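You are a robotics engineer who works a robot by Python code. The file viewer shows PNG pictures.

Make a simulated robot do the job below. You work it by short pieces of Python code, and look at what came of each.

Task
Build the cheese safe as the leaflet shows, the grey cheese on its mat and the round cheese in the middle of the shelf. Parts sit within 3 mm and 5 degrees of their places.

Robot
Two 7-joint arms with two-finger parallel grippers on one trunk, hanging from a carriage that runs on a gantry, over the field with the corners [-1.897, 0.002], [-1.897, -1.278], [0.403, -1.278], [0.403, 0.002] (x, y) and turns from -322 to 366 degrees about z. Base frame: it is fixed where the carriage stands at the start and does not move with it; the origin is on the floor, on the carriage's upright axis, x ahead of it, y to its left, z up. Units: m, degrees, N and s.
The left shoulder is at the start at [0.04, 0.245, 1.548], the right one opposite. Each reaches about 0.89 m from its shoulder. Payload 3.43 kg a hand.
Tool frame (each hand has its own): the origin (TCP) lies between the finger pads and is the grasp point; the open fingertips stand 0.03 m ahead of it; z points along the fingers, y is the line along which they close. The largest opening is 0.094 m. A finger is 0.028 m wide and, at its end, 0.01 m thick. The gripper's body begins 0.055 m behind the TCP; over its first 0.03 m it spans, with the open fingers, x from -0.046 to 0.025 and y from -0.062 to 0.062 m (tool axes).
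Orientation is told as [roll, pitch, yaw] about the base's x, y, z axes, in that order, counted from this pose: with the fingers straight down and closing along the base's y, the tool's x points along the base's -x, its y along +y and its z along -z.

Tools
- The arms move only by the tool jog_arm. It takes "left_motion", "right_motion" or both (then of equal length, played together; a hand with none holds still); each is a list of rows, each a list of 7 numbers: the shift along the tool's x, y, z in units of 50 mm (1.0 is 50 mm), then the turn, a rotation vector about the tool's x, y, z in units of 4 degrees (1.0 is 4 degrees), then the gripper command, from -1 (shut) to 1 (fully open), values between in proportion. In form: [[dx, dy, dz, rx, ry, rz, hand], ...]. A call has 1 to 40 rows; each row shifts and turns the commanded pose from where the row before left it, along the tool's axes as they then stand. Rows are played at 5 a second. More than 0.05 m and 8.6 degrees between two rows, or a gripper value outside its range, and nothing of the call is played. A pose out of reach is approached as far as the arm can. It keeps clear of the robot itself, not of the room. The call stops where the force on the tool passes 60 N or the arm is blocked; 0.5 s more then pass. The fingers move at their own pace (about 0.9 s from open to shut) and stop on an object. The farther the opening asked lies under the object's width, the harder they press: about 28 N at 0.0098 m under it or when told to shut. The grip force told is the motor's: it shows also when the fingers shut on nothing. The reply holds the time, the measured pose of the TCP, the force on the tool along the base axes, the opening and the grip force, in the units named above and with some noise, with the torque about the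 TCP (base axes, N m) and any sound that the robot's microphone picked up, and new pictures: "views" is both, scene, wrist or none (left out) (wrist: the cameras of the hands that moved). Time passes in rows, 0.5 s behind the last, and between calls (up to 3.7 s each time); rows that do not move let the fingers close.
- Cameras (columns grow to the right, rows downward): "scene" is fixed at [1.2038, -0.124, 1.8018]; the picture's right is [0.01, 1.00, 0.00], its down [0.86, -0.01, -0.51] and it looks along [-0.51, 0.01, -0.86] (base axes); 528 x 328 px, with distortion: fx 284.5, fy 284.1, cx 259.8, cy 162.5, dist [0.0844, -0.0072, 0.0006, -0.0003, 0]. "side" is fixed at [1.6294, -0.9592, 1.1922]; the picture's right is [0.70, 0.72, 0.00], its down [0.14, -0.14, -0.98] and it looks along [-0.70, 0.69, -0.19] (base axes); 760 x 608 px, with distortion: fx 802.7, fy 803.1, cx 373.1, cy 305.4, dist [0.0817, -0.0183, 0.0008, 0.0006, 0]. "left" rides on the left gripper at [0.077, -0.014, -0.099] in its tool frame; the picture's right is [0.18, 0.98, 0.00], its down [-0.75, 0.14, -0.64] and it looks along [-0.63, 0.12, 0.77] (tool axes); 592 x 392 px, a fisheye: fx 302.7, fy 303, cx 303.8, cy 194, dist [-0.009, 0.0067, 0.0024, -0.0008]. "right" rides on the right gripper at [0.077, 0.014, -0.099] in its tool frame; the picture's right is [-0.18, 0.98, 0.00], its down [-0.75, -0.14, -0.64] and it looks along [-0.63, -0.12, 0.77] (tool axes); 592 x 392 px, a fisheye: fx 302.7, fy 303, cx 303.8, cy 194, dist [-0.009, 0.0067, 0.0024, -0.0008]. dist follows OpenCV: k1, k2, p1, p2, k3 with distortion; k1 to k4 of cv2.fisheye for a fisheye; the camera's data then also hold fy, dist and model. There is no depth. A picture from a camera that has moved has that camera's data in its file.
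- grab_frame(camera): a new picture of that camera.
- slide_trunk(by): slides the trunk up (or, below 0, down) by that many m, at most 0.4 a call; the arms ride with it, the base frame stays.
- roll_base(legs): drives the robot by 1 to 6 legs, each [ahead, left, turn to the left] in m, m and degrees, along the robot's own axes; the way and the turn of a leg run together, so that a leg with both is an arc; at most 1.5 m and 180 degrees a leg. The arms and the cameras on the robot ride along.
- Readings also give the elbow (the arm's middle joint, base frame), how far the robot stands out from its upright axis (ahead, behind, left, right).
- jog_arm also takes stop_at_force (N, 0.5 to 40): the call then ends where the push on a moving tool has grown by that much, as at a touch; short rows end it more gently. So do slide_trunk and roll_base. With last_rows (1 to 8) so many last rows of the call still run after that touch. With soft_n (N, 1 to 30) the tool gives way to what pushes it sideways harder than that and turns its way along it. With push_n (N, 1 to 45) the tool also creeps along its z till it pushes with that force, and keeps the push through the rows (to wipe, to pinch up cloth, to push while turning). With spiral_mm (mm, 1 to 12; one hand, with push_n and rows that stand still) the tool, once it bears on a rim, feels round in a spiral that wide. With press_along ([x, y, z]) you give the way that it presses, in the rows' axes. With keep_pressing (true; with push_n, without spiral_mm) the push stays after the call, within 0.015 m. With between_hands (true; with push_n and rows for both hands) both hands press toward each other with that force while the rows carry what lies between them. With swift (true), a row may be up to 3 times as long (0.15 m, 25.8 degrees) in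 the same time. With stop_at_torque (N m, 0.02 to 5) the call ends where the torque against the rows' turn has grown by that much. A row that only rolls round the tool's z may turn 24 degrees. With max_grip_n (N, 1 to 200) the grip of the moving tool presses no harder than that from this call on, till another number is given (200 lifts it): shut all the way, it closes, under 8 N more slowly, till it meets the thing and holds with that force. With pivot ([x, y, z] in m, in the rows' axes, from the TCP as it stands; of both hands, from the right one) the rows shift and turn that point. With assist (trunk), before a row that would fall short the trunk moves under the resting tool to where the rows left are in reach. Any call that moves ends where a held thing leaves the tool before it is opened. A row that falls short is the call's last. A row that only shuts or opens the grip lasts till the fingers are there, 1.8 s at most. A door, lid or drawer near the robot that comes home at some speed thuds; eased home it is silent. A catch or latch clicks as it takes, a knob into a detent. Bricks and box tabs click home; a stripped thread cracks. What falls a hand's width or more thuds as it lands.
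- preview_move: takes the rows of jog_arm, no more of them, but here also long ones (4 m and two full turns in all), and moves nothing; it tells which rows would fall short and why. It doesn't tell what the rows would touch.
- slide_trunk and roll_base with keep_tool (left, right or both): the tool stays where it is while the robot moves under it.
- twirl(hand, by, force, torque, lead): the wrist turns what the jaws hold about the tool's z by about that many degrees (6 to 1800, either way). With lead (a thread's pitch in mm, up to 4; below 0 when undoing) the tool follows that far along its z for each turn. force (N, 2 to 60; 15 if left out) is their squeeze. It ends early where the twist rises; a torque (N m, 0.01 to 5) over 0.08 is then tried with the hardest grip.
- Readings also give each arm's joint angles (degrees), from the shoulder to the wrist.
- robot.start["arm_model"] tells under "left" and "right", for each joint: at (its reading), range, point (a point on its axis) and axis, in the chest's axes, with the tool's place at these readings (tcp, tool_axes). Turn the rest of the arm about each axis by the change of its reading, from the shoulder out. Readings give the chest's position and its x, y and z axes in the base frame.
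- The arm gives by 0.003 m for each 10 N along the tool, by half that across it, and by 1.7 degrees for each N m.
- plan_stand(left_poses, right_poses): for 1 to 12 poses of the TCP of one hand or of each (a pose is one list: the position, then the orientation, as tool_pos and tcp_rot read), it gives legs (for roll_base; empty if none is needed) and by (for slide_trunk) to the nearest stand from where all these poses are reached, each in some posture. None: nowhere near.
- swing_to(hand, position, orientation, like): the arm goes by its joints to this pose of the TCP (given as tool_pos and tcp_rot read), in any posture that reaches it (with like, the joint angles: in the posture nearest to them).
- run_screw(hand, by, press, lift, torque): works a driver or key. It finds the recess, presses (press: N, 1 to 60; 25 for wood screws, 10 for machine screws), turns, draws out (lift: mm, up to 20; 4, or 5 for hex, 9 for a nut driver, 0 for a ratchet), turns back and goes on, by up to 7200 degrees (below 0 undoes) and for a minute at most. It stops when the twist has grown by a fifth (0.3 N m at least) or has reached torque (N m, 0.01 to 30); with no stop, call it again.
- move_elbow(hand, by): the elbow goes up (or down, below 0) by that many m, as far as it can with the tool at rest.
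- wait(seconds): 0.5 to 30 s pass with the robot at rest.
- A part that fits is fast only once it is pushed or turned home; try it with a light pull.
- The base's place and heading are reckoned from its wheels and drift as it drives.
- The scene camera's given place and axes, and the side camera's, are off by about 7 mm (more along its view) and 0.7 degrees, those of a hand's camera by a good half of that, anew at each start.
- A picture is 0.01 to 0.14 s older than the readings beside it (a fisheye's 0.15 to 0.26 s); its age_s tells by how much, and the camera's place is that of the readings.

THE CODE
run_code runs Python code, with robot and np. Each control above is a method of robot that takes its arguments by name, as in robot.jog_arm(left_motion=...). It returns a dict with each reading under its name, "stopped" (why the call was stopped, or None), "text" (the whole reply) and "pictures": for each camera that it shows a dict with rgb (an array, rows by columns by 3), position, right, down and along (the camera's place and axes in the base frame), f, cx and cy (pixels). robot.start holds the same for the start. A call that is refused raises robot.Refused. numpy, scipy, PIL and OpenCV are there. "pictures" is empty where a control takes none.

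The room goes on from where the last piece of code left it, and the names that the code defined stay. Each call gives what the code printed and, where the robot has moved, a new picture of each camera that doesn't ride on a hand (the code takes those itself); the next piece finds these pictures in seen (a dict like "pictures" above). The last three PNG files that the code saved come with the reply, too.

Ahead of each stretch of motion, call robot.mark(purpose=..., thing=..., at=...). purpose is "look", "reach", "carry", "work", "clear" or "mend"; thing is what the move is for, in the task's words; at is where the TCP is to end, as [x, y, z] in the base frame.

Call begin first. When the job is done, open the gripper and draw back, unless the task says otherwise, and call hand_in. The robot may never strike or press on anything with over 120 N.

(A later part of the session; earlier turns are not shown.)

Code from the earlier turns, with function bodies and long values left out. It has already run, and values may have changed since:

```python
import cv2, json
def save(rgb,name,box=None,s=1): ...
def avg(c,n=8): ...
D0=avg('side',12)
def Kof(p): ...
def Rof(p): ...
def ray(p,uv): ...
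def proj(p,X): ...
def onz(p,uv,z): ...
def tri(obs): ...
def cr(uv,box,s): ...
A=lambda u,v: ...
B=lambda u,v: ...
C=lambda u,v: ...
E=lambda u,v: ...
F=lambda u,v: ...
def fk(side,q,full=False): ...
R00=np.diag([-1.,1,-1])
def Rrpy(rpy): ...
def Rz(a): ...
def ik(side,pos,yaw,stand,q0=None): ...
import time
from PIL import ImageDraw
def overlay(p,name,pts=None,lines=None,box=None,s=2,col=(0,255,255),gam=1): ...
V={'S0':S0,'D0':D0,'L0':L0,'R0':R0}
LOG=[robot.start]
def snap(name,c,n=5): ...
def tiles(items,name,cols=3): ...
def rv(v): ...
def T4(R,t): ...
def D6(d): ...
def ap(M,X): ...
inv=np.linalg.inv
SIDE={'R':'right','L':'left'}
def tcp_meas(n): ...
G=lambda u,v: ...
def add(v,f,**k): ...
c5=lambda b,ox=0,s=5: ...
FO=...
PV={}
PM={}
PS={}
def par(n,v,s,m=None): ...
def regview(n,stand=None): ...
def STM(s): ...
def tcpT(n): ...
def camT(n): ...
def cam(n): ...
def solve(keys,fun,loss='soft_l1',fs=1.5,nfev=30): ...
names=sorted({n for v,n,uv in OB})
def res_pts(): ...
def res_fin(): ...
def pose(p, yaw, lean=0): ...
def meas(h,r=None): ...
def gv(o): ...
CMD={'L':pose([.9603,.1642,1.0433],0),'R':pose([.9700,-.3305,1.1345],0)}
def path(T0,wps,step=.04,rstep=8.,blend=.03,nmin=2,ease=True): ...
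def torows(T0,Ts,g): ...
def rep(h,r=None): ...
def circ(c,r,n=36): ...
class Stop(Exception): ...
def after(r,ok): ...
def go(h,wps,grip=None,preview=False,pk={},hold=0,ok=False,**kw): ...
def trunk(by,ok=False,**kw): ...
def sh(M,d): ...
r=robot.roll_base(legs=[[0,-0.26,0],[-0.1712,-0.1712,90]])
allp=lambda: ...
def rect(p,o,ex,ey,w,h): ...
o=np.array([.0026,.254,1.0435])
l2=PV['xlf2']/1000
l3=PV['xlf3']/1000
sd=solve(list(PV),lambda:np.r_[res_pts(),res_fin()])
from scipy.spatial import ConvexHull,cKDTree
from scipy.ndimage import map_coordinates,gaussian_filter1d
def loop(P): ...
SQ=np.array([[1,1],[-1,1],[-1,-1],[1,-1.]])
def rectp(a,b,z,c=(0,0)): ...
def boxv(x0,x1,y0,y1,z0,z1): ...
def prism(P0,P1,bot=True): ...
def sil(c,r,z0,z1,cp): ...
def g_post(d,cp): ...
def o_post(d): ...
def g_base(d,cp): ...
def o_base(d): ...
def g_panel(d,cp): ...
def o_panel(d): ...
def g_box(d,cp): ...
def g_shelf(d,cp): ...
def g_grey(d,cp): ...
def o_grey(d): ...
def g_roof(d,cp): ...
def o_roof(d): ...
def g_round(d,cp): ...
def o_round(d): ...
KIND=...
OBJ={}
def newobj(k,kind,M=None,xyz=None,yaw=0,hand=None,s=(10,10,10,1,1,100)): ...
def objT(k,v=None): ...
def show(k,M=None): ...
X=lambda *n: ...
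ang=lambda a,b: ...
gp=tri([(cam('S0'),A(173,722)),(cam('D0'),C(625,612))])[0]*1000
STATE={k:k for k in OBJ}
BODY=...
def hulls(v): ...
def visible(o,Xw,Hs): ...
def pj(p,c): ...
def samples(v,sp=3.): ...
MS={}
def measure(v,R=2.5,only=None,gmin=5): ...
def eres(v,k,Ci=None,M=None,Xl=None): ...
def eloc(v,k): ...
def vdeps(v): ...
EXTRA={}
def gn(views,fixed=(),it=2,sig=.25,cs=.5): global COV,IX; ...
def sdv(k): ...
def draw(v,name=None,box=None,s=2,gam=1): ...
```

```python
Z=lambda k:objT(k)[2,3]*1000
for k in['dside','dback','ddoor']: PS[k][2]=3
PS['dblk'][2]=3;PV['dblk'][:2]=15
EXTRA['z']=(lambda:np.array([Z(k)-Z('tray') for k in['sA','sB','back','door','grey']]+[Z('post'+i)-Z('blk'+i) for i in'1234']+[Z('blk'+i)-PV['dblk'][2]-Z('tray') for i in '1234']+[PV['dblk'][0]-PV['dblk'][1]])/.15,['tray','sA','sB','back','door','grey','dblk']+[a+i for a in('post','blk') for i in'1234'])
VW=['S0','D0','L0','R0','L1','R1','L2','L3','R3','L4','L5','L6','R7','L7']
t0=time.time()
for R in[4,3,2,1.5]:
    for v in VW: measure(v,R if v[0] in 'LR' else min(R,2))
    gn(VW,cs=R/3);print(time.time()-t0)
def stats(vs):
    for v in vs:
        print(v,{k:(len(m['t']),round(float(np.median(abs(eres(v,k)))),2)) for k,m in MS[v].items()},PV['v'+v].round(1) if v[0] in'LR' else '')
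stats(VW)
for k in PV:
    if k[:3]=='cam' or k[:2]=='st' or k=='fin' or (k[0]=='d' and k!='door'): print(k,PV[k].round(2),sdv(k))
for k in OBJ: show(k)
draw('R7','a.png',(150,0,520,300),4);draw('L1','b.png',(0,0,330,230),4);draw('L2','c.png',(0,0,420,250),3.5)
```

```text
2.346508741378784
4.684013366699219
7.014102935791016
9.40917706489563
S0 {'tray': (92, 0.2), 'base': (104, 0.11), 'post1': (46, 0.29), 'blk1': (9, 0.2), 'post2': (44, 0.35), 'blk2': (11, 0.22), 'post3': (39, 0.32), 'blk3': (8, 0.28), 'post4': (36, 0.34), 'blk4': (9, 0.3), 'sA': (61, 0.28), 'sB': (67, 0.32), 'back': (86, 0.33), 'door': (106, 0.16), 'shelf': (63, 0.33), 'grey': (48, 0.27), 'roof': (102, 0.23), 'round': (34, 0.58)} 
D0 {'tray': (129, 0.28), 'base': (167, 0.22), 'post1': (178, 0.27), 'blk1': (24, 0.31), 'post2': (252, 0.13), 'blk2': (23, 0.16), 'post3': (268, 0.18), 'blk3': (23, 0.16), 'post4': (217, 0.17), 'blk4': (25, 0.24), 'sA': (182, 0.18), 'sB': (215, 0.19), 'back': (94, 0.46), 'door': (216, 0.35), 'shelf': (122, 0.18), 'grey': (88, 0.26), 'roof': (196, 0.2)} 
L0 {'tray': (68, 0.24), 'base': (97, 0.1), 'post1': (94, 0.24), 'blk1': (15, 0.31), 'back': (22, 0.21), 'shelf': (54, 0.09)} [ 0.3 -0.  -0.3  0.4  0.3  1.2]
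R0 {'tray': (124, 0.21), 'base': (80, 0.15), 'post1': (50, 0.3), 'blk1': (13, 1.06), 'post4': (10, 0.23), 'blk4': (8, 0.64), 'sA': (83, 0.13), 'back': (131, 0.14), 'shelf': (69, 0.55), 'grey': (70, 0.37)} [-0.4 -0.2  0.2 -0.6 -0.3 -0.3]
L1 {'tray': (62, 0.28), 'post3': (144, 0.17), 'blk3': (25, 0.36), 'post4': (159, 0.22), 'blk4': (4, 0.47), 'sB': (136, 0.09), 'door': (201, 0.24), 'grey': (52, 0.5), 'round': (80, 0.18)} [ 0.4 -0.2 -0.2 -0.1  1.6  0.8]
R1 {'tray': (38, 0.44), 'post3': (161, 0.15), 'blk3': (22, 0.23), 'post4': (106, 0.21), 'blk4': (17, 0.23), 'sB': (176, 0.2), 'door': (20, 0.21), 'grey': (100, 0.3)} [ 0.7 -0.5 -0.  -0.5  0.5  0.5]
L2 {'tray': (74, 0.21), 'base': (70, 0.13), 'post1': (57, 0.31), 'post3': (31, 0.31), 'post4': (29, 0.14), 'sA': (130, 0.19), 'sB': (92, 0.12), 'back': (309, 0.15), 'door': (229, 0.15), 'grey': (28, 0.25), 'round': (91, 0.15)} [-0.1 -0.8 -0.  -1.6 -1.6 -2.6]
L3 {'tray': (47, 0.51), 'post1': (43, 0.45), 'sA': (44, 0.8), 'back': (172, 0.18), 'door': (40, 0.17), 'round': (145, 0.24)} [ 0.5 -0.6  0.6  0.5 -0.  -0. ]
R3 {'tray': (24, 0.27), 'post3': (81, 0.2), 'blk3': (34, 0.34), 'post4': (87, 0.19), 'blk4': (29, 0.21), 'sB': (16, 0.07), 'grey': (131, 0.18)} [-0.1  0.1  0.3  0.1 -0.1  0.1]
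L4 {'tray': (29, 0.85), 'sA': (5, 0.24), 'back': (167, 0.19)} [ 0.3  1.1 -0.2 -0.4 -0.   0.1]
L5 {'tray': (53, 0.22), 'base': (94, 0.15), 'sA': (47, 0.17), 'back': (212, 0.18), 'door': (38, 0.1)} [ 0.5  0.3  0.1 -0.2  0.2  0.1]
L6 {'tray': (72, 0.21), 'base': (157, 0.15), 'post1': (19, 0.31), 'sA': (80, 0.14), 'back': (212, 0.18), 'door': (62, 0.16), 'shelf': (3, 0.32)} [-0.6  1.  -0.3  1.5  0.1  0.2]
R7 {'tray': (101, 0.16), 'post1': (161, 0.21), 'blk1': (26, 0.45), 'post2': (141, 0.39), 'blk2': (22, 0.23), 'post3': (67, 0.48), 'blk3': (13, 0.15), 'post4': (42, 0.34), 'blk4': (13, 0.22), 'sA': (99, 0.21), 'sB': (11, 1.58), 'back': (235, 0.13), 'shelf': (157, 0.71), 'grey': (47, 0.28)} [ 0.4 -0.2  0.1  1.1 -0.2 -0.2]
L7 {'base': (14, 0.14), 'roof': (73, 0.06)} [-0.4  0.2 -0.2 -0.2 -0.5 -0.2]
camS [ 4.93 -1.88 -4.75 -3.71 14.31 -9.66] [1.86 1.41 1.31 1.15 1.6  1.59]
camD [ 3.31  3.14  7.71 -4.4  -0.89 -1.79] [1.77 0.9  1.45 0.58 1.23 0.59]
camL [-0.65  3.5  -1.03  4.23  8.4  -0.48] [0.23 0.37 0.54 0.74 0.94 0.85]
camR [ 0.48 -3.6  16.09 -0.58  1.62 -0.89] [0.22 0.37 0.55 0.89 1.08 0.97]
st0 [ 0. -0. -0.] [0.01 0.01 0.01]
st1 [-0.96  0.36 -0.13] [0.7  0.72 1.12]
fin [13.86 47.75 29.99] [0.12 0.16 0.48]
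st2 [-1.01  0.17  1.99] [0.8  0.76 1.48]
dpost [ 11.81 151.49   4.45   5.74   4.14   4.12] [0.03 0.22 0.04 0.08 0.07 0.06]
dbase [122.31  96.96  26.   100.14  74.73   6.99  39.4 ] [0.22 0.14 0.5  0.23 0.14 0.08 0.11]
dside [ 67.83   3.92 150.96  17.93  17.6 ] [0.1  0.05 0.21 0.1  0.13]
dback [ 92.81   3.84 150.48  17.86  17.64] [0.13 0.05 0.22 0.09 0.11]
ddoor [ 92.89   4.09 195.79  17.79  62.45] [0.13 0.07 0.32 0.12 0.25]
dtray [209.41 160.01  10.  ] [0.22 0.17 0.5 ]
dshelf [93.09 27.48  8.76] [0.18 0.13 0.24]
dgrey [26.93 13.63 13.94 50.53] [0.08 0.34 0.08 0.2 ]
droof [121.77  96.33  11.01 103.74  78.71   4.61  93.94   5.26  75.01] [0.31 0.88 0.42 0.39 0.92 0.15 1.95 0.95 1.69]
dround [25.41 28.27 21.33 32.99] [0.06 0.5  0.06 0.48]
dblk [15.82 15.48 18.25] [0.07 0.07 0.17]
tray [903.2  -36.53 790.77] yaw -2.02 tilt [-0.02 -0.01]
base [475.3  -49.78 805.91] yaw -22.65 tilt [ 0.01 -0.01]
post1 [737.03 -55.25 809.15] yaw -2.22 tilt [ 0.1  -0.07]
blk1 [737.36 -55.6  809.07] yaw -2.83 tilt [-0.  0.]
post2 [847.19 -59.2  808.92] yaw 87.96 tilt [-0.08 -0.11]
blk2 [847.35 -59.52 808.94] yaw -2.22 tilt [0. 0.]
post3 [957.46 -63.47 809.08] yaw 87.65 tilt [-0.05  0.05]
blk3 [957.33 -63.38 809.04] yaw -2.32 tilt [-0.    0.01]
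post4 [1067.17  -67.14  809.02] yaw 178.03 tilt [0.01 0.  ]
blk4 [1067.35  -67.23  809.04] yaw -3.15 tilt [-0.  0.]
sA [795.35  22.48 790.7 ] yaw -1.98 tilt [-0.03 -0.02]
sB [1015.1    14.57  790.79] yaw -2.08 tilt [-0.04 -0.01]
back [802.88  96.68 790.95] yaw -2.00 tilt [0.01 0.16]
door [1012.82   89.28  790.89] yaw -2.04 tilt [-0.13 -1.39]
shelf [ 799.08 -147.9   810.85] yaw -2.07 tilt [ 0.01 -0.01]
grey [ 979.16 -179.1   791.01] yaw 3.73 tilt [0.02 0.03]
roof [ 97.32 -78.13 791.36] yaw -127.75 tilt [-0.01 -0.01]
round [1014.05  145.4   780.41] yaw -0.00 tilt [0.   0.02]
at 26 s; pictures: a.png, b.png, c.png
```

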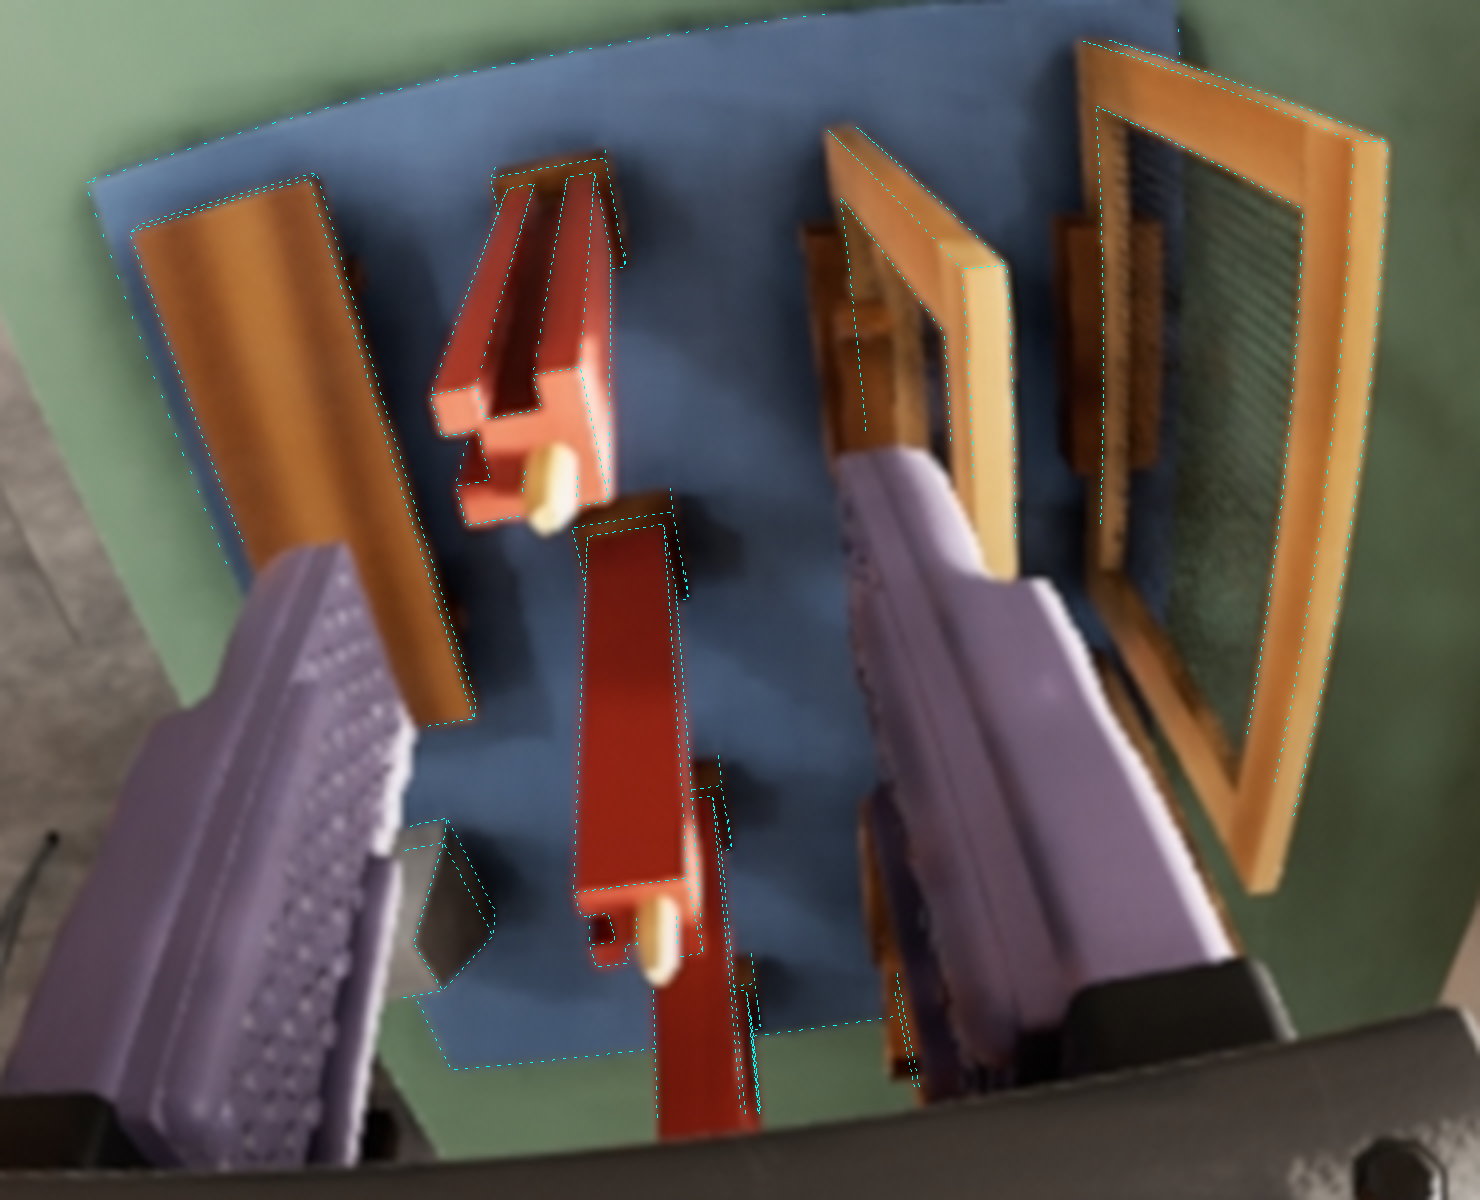

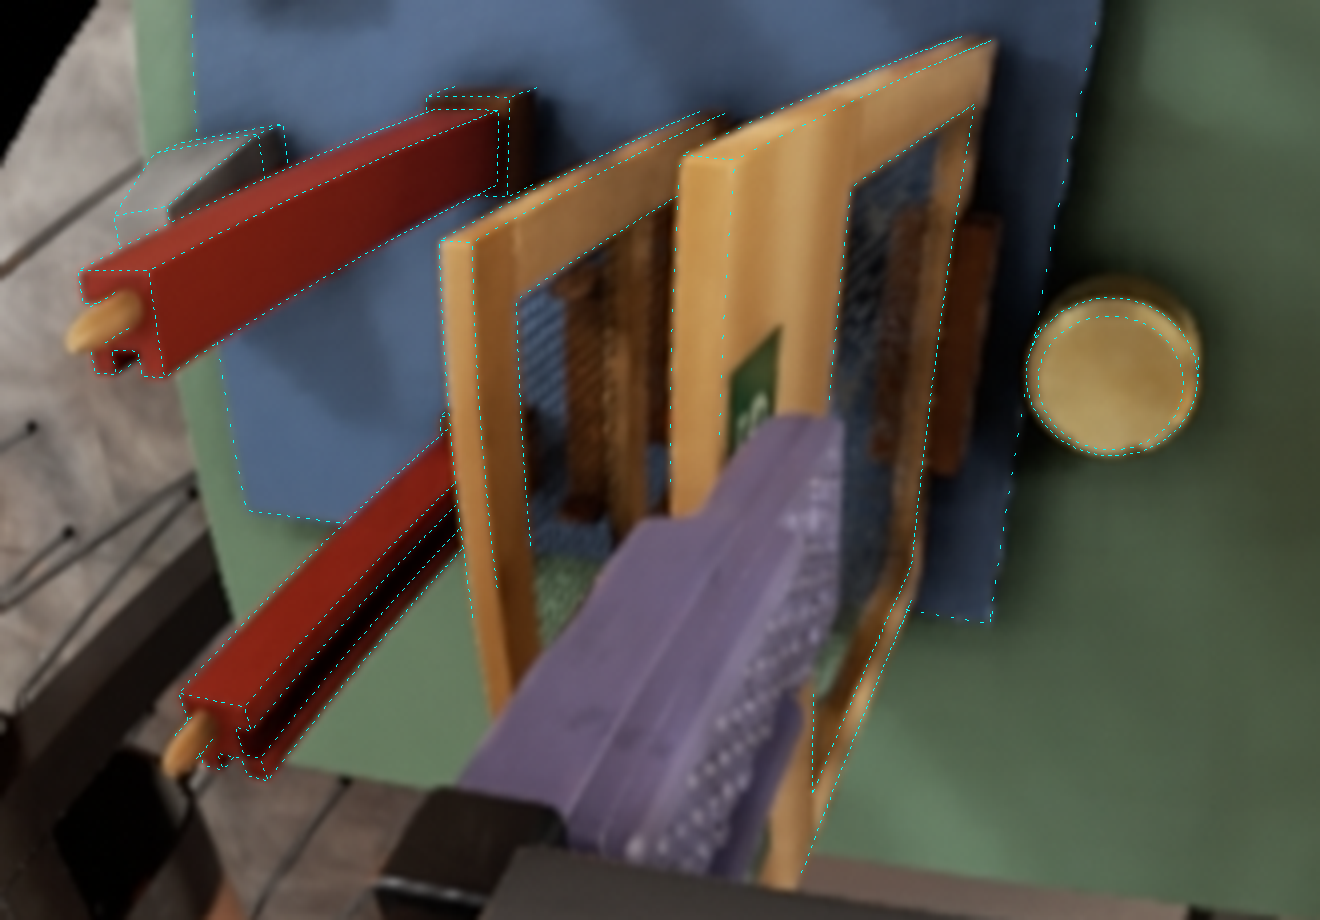

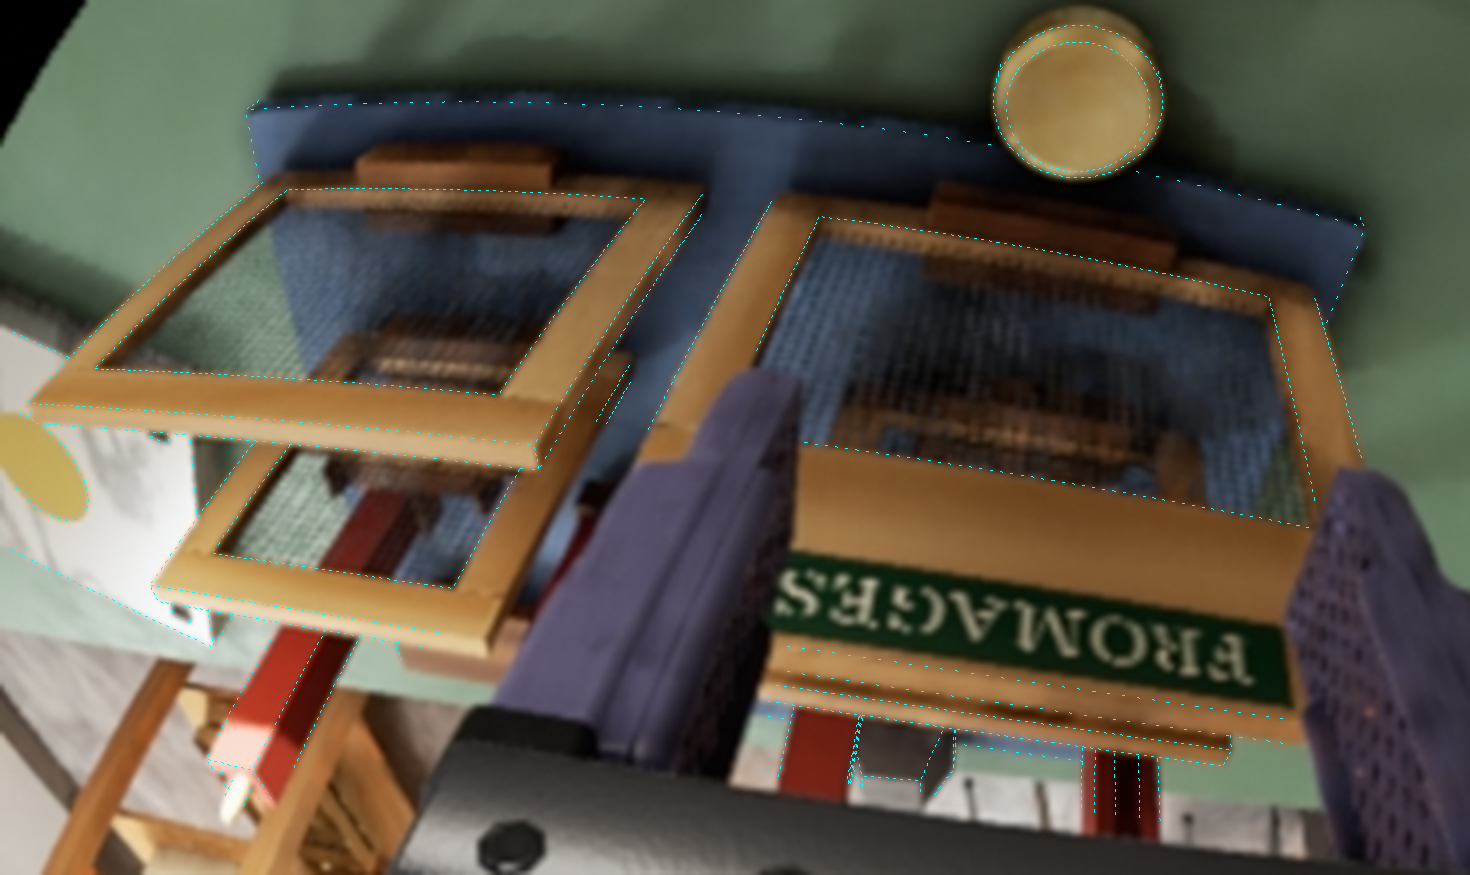

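```python
STAND=2;NV=[7]
STATE.pop('round')
def measw(h,r=None): return STM(STAND)@meas(h,r)
def rep(h,r=None):
    r=r or LOG[-1];s=SIDE[h];M=measw(h,r)
    print(h,'t',r['clock'],'pos',(M[:3,3]*1000).round(1),'rot',r[s+'_tcp_rot'],'err',((M[:3,3]-CMD[h][:3,3])*1000).round(1),'F',r[s+'_ft_force'],'Tq',r[s+'_wrist_torque'],'open',r[s+'_opening'],r[s+'_grip_force'],'q',r[s+'_joint angles'],'trunk',r['trunk travel left (down, up)'][1],'stop',r['stopped'])
    for l in r['text'].split('\n'):
        if l.split(':')[0] not in robot.start and 'joints allow' not in l and 'stops so far' not in l: print('   >',l)
def after(r,ok):
    r['cmd']={k:v.copy() for k,v in CMD.items()}
    if r['stopped']:
        for h in 'LR': CMD[h]=measw(h,r)
    if r['stopped'] and not ok: raise Stop(r['stopped'])
CN={'L':'left','R':'right','S':'scene','D':'side'}
def look(cams='R',fit=True,Rs=(4,2.5,1.5)):
    NV[0]+=1;i=str(NV[0]);vs=[]
    for c in cams:
        n=c+i;snap(n,CN[c],4);regview(n,STAND);V[n]['hv']={h:h+i for h in 'LR'}
        V[n]['objs']=[k for k in STATE.values() if OBJ[k][1] is None or OBJ[k][1] in cams];vs.append(n)
    VW.extend(vs)
    if fit: refit(vs,Rs)
    return vs
def refit(vs,Rs=(4,2.5,1.5)):
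    for R in Rs:
        for v in vs: measure(v,R if v[0] in 'LR' else min(R,2))
        gn(VW,cs=R/3,it=2)
    stats(vs)
    for v in vs:
        if v[0] in 'LR': show('tcp'+v,tcpT(v)@T4(R00,[0,0,0]))
def sync(v): CMD[v[0]]=tcpT(v)
sync('R7');sync('L7')
def gpose(k,z,yaw,lean=0,off=(0,0)):
    M=objT(k);return pose(ap(M,[off[0],off[1],z]),yaw,lean)
Gp=gpose('post1',.133,-2.1)
robot.mark(purpose='reach',thing='first post',at=list(Gp[:3,3]))
go('R',[sh(Gp,[0,0,.07]),Gp],pk=dict(step=.025))
vs=look('R');show('post1');print(ap(inv(tcpT(vs[0])),ap(objT('post1'),[0,0,.133]))*1000)
draw(vs[0],'a.png')
```

```text
R t 27.4 pos [738.3 -56.1 941.9] rot [0.2, 0.0, -2.0] err [ 1.  -0.6 -0.3] F [0.7, 0.6, 1.0] Tq [-0.04, 0.03, 0.01] open 0.0522 0.0 q [6.5, 1.4, 13.4, 84.6, -4.2, -91.1, 82.9] trunk 0.06 stop None
R8 {'tray': (72, 0.27), 'post1': (354, 0.35), 'blk1': (39, 0.45), 'post2': (78, 0.61), 'blk2': (19, 0.19), 'post3': (19, 0.36), 'blk3': (9, 0.17), 'sA': (188, 0.22), 'back': (203, 0.13), 'shelf': (156, 0.63), 'grey': (30, 0.38)} [-0.4 -0.4 -1.5  1.   0.3  1.2]
tcpR8 [738.94 -56.12 943.75] yaw -2.11 tilt [ 0.05 -0.07]
post1 [736.66 -55.22 808.89] yaw -2.20 tilt [ 0.28 -0.1 ]
[1.6471 0.6048 1.8621]
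at 27 s; pictures: scene, side, a.png
```

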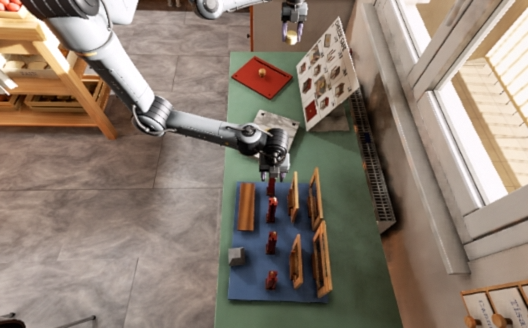

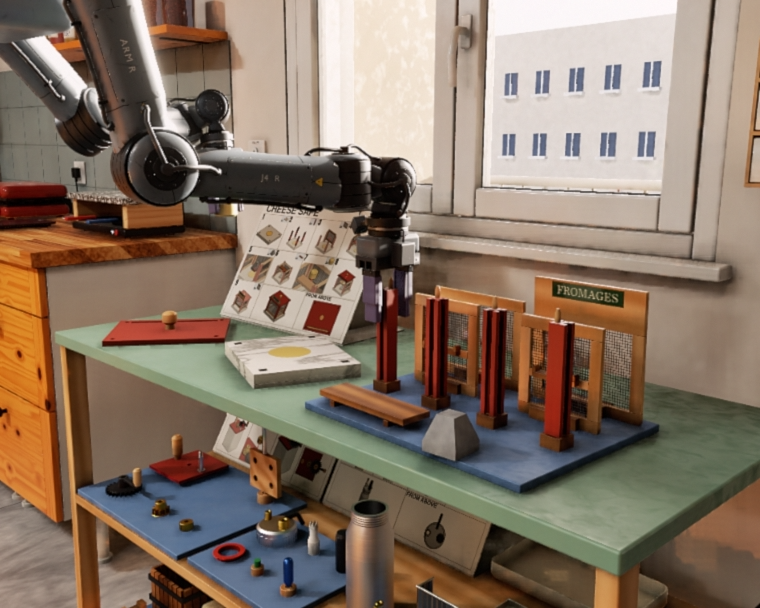

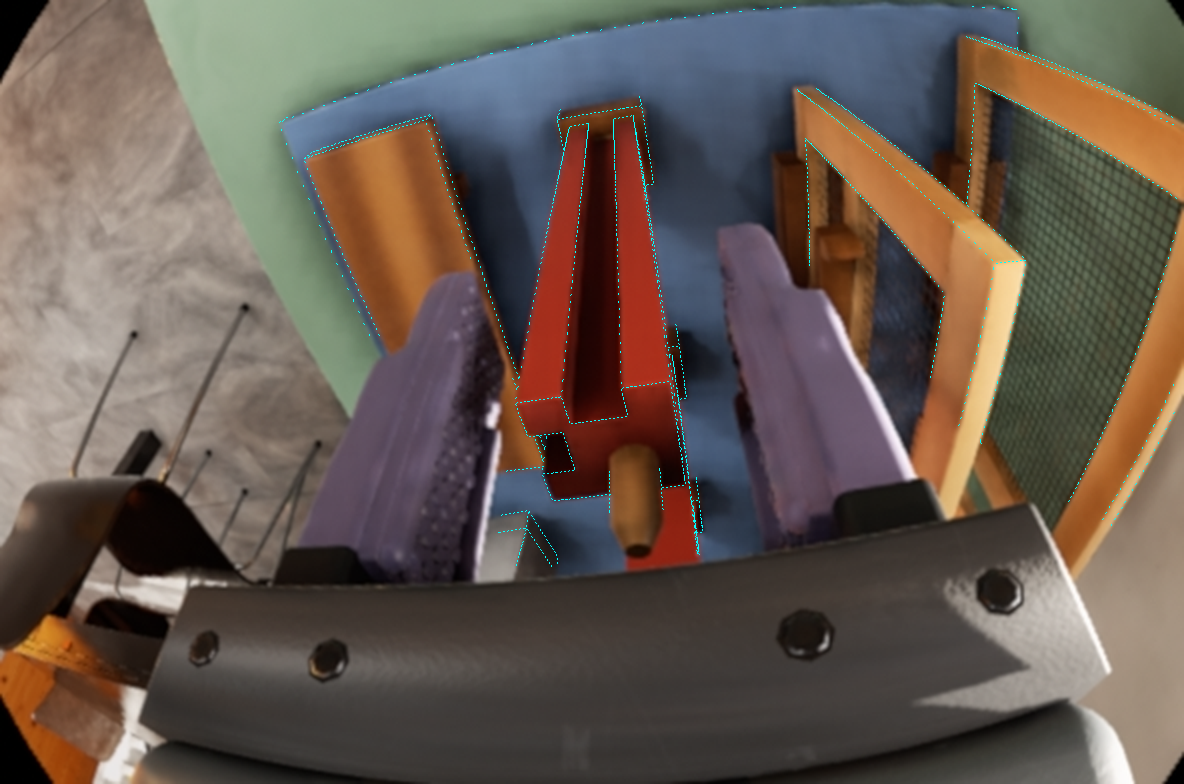

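```python
for c in 'LRSD': par('int'+c,np.zeros(4),[3,1,1,3])
for n in V: V[n]['c']=n[0]
_pj0=pj
def pj(p,c):
    uv=_pj0(p,c);a=PV['int'+p['c']];c0=np.array([p['cx'],p['cy']]);d=uv-c0
    return c0+a[1:3]+d*(1+a[0]*1e-3+a[3]*1e-3*(d*d).sum(1)/p['f']**2)[:,None]
def vdeps(v): return ['cam'+v[0]]+(['v'+v,'st%d'%V[v]['stand']] if v[0] in 'LR' else [])+['int'+v[0]]
def snap(name,c,n=5):
    p=avg(c,n);p['rd']=LOG[-1];p['c']=name[0];p['raw']=p['f32'];p['f32']=255*(p['raw']/255)**GAM*GG;V[name]=p;return p
def res_fin(): return np.concatenate([(pj(V[v],ap(inv(camT(v))@tcpT(h),[PV['fin']*[sx,sy,1]/1000]))[0]-uv)/.6 for v,h,sx,sy,uv in FO])
EXTRA['fin']=(res_fin,['fin','camL','camR','camD','intL','intR','intD','vL0','vR0','vL1','vR1','st1'])
for n in V: V[n]['raw']=V[n]['f32']
for GAM,GG in [(1,1),(1.6,1.4),(.7,.95)]:
    for n in V: V[n]['f32']=255*(V[n]['raw']/255)**GAM*GG
    for R in[2,1.5]:
        for v in VW: measure(v,R)
        gn(VW,cs=R/3,it=3)
    r=np.concatenate([eres(v,k) for v in VW for k in MS[v]])
    print(GAM,len(r),np.median(abs(r)),np.median(abs(eres('R8','post1'))))
    for k in ['dpost','dside','dback','dbase','camR','intR','intL','intS','intD','vR8']: print(' ',k,PV[k].round(2))
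draw('R8','a.png',(240,40,370,290),5)
```

```text
1 11526 0.20583487726133887 0.339387325345203
  dpost [ 11.8  151.52   4.52   5.7    4.04   4.11]
  dside [ 67.79   3.86 150.99  17.89  17.67]
  dback [ 92.81   3.81 150.66  17.88  17.76]
  dbase [122.59  97.02  26.   100.4   74.82   6.99  39.46]
  camR [ 0.48 -3.42 15.57  2.54  1.64 -1.74]
  intR [ 0.46 -0.04 -0.75  1.06]
  intL [ 0.68 -0.91  0.01 -1.97]
  intS [-0.58 -0.1  -0.67  0.61]
  intD [ 1.77 -0.22  0.41 -0.33]
  vR8 [-0.5  -0.28 -1.47  1.16  0.4   1.37]
1.6 11420 0.17101142788441864 0.22454224417259622
  dpost [ 11.85 151.42   4.67   5.85   4.04   4.06]
  dside [ 67.76   3.75 150.78  17.69  17.49]
  dback [ 92.87   3.73 150.49  17.68  17.67]
  dbase [122.39  96.91  26.   100.35  74.86   7.34  39.8 ]
  camR [ 0.58 -3.44 15.42  2.73  0.16 -1.78]
  intR [ 1.05 -0.31 -0.88  0.45]
  intL [ 0.94 -0.97 -0.34 -1.94]
  intS [-0.58 -0.38 -0.59  0.74]
  intD [ 1.72 -0.24  0.27 -0.16]
  vR8 [-0.48 -0.25 -1.49  1.28  0.62  1.38]
0.7 11524 0.23202436563783863 0.40918716168586794
  dpost [ 11.73 151.55   4.43   5.58   4.05   4.15]
  dside [ 67.8    3.91 151.12  17.99  17.76]
  dback [ 92.78   3.87 150.75  17.98  17.77]
  dbase [122.74  97.08  26.   100.44  74.78   6.78  39.28]
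  camR [ 0.43 -3.41 15.74  1.78  2.15 -1.62]
  intR [ 0.02  0.03 -0.5   1.33]
  intL [ 0.58 -0.98  0.27 -2.07]
  intS [-0.68 -0.   -0.74  0.66]
  intD [ 2.04 -0.12  0.45 -0.62]
  vR8 [-0.51 -0.27 -1.45  1.09  0.35  1.25]
at 27 s; pictures: a.png
```

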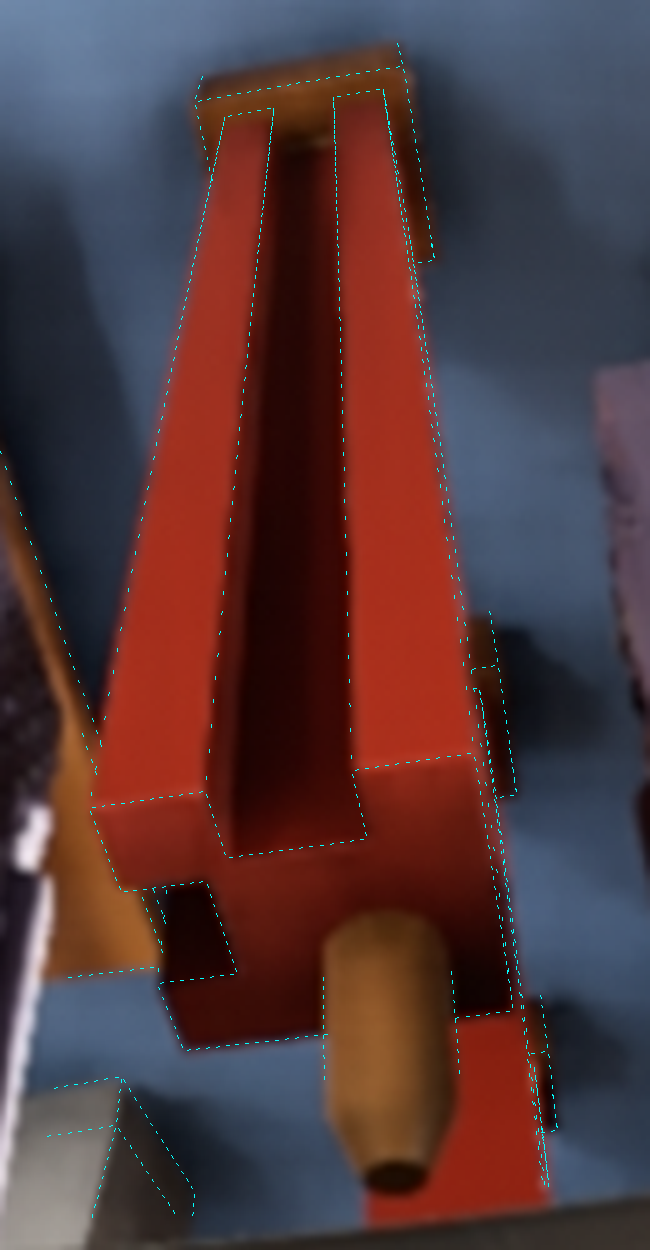

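```python
GAM,GG=2.0,1.9
for n in V: V[n]['f32']=255*(V[n]['raw']/255)**GAM*GG
for c in 'LRSD': PM['int'+c][1:3]=-.5
for R in[2,1.5]:
    for v in VW: measure(v,R)
    gn(VW,cs=R/3,it=3)
r=np.concatenate([eres(v,k) for v in VW for k in MS[v]]);print(np.median(abs(r)),PV['dpost'],PV['dbase'],PV['camR'])
sync('R8');Gp=gpose('post1',.134,-2.1);print((Gp[:3,3]-CMD['R'][:3,3])*1000)
go('R',Gp,-1,pk=dict(nmin=1),hold=3)
def grabbed(name,h):
    k=STATE[name];nk=k+'h';newobj(nk,OBJ[k][0],M=inv(CMD[h])@objT(k),hand=h,s=(2,2,2,25,25,25));STATE[name]=nk
grabbed('post1','R')
def hole(su,sv): return objT('base')@T4(np.eye(3),[su*.1,sv*.075,0])
robot.mark(purpose='carry',thing='first post',at=list(ap(hole(-1,1),[0,0,.134])))
assert 0.018<LOG[-1]['right_opening']<0.027
go('R',sh(CMD['R'],[0,0,.045]),pk=dict(step=.015))
vs=look('RD');show('post1h',T4(R00,[0,0,0])@objT('post1h'));print(sdv('post1h'))
draw(vs[0],'a.png');draw(vs[1],'b.png',(350,230,430,400),6)
```

```text
0.1708158720606374 [ 11.8645 151.2811   4.738    5.9057   4.0398   4.0443] [122.3131  96.8668  26.     100.3355  74.9044   7.5295  39.99  ] [ 0.6566 -3.4753 15.4943  3.5761 -1.782  -2.0519]
[-1.3915  0.6311 -0.6739]
R t 28.5 pos [737.2 -55.3 941.7] rot [0.2, 0.0, -2.2] err [-0.4 -0.  -1.4] F [0.2, 0.8, 0.6] Tq [0.0, -0.02, -0.01] open 0.0277 27.6 q [6.5, 1.4, 13.2, 84.5, -4.1, -91.0, 83.0] trunk 0.06 stop None
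   > left_mean force: [0.1, 0.3, -0.58]
   > right_mean force: [0.12, 0.14, 0.28]
Traceback (most recent call last):
  File "code26", line 16, in <module>
    assert 0.018<LOG[-1]['right_opening']<0.027
           ^^^^^^^^^^^^^^^^^^^^^^^^^^^^^^^^^^^^
AssertionError
at 29 s; pictures: scene, side
```

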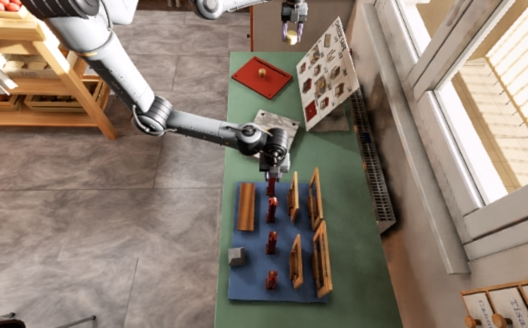

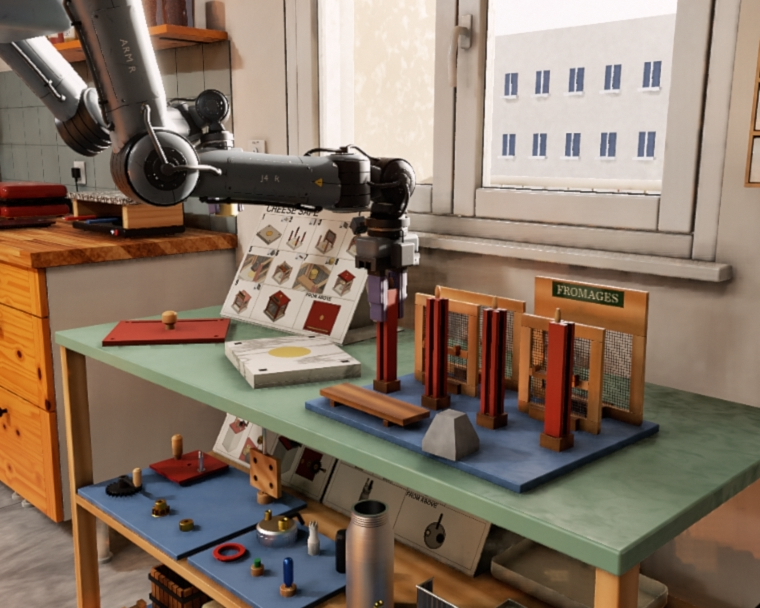

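```python
vs=look('R');show('post1h',T4(R00,[0,0,0])@objT('post1h'));print(sdv('post1h'))
draw(vs[0],'a.png',(190,40,420,300),5)
```

```text
R9 {'tray': (86, 0.15), 'post1h': (272, 0.2), 'blk1': (37, 0.29), 'sA': (235, 0.2), 'back': (211, 0.13), 'shelf': (94, 0.18)} [-0.4 -0.  -0.1  0.4  0.9  0.3]
tcpR9 [737.28 -55.13 941.48] yaw -2.17 tilt [ 0.04 -0.18]
post1h [   0.35   -0.69 -132.5 ] yaw 0.00 tilt [0.05 0.2 ]
[0.34 0.21 0.61 1.29 1.74 4.42]
at 29 s; pictures: a.png
```

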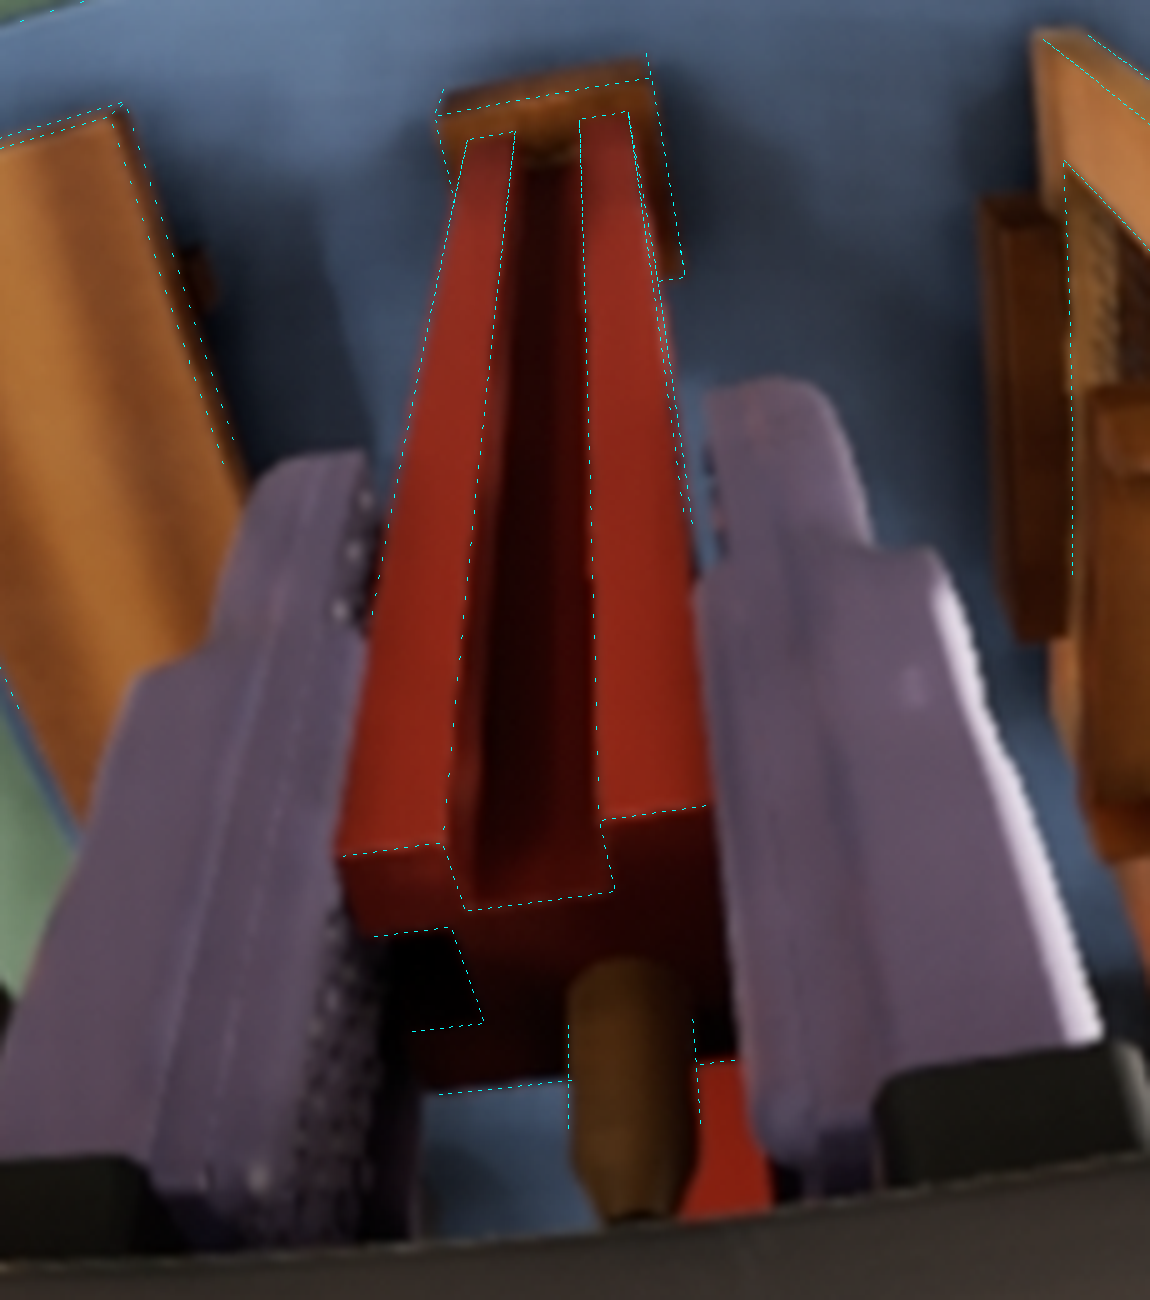

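```python
def target(name,M):
    return M@inv(objT(STATE[name]))
def postT(su,sv): return hole(su,sv)@T4(Rz({(1,1):0,(-1,1):90,(-1,-1):180,(1,-1):270}[su,sv]),[0,0,0])
sync('R9')
Tg=target('post1',postT(-1,1));show('tg',Tg@T4(R00,[0,0,0]))
W=[sh(CMD['R'],[0,0,.065]),sh(Tg,[0,0,.065]),sh(Tg,[0,0,.032])]
go('R',W,pk=dict(step=.035,blend=.03),preview=True)
print([ (1000*(t[:3,3]-CMD['R'][:3,3])).round(1) for t in path(CMD['R'],W,step=.035,blend=.03)[:4]])
```

```text
tg [411.33  57.93 938.02] yaw 67.30 tilt [ 0.18 -0.13]
15 every row is in reach
[array([ 0. ,  0. , 13.2]), array([-0.2,  0.1, 39.5]), array([-11.2,   3.9,  60.8]), array([-38.5,  13.4,  64.6])]
at 29 s; pictures: scene, side
```

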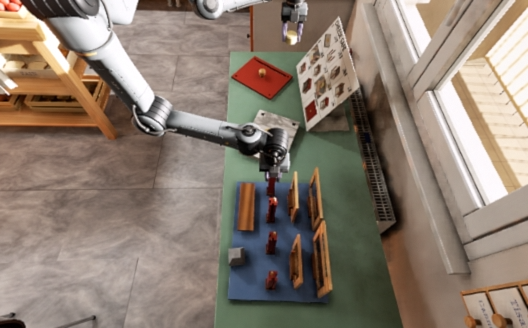

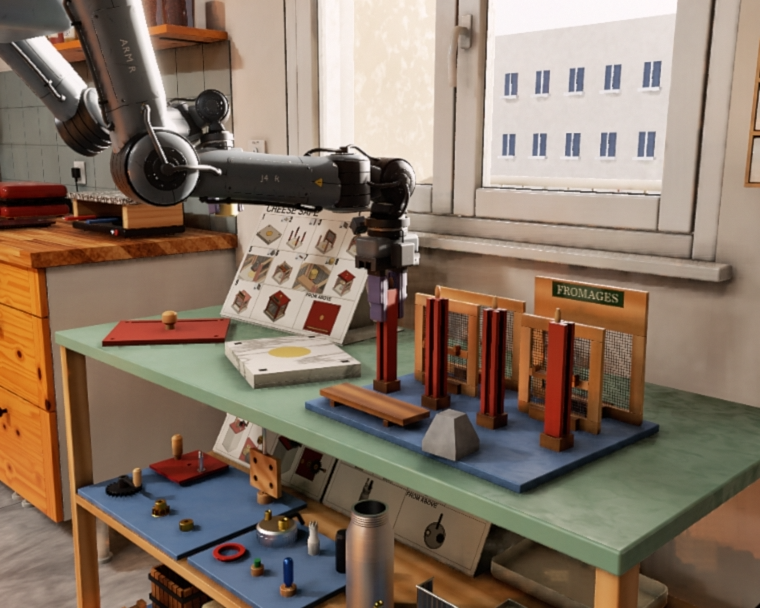

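```python
go('R',W,pk=dict(step=.035,blend=.03))
def regrab(name,s=(.5,.3,.5,8,8,5)):
    k=STATE[name];nk=k+'h';newobj(nk,OBJ[k][0],M=objT(k),hand=OBJ[k][1],s=s);STATE[name]=nk
def inhand(name): show(STATE[name],T4(R00,[0,0,0])@objT(STATE[name]))
def rel(name,v,M): show('rel '+name,inv(M)@objT(STATE[name],v))
regrab('post1')
vs=look('RDS');inhand('post1');rel('post1',vs[0],postT(-1,1));show('base');print(PV['dbase'],PV['camR'])
draw(vs[0],'a.png');draw(vs[1],'b.png',(270,190,370,370),6)
```

```text
R t 32.0 pos [412.   57.8 970.6] rot [0.1, -0.2, 67.5] err [ 0.7 -0.1  0.6] F [0.5, 0.4, -1.3] Tq [0.01, 0.04, 0.03] open 0.0277 28.1 q [37.1, -11.5, -20.0, 43.3, -20.2, -81.1, 65.2] trunk 0.06 stop None
R10 {'tray': (77, 0.13), 'base': (207, 0.13), 'post1hh': (295, 0.23), 'blk1': (36, 0.17), 'post2': (44, 0.57), 'blk2': (18, 0.19), 'post3': (15, 0.47), 'blk3': (11, 0.57), 'post4': (11, 0.48), 'blk4': (10, 0.36), 'sA': (167, 0.38), 'sB': (66, 0.44), 'back': (104, 0.19), 'door': (38, 0.41), 'shelf': (48, 0.35)} [1.1 0.8 0.1 0.5 1.2 0. ]
D10 {'tray': (132, 0.26), 'base': (178, 0.21), 'post1hh': (128, 0.41), 'blk1': (29, 0.07), 'post2': (218, 0.14), 'blk2': (20, 0.19), 'post3': (240, 0.15), 'blk3': (22, 0.21), 'post4': (184, 0.16), 'blk4': (25, 0.21), 'sA': (174, 0.16), 'sB': (215, 0.18), 'back': (107, 0.31), 'door': (209, 0.25), 'shelf': (119, 0.15), 'grey': (82, 0.21), 'roof': (205, 0.29)} 
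S10 {'tray': (93, 0.14), 'base': (101, 0.07), 'post1hh': (21, 0.64), 'blk1': (15, 0.11), 'post2': (42, 0.33), 'blk2': (10, 0.23), 'post3': (35, 0.25), 'blk3': (7, 0.63), 'post4': (30, 0.29), 'blk4': (8, 0.37), 'sA': (59, 0.23), 'sB': (69, 0.27), 'back': (87, 0.26), 'door': (106, 0.15), 'shelf': (63, 0.12), 'grey': (38, 0.25), 'roof': (23, 0.34)} 
tcpR10 [410.51  56.66 970.06] yaw 67.55 tilt [-0.05 -0.15]
post1hh [   0.52   -0.67 -132.58] yaw 0.10 tilt [-0.    0.24]
rel post1 [-1.15  0.05 31.63] yaw 0.37 tilt [-0.15  0.28]
base [475.19 -49.51 805.73] yaw -22.72 tilt [ 0.05 -0.03]
[122.0462  96.8175  25.9999 100.0595  74.8867   7.5661  40.2263] [ 1.0013 -3.4911 15.7257  3.2136 -4.0537 -1.5592]
at 32 s; pictures: scene, side, a.png, b.png
```

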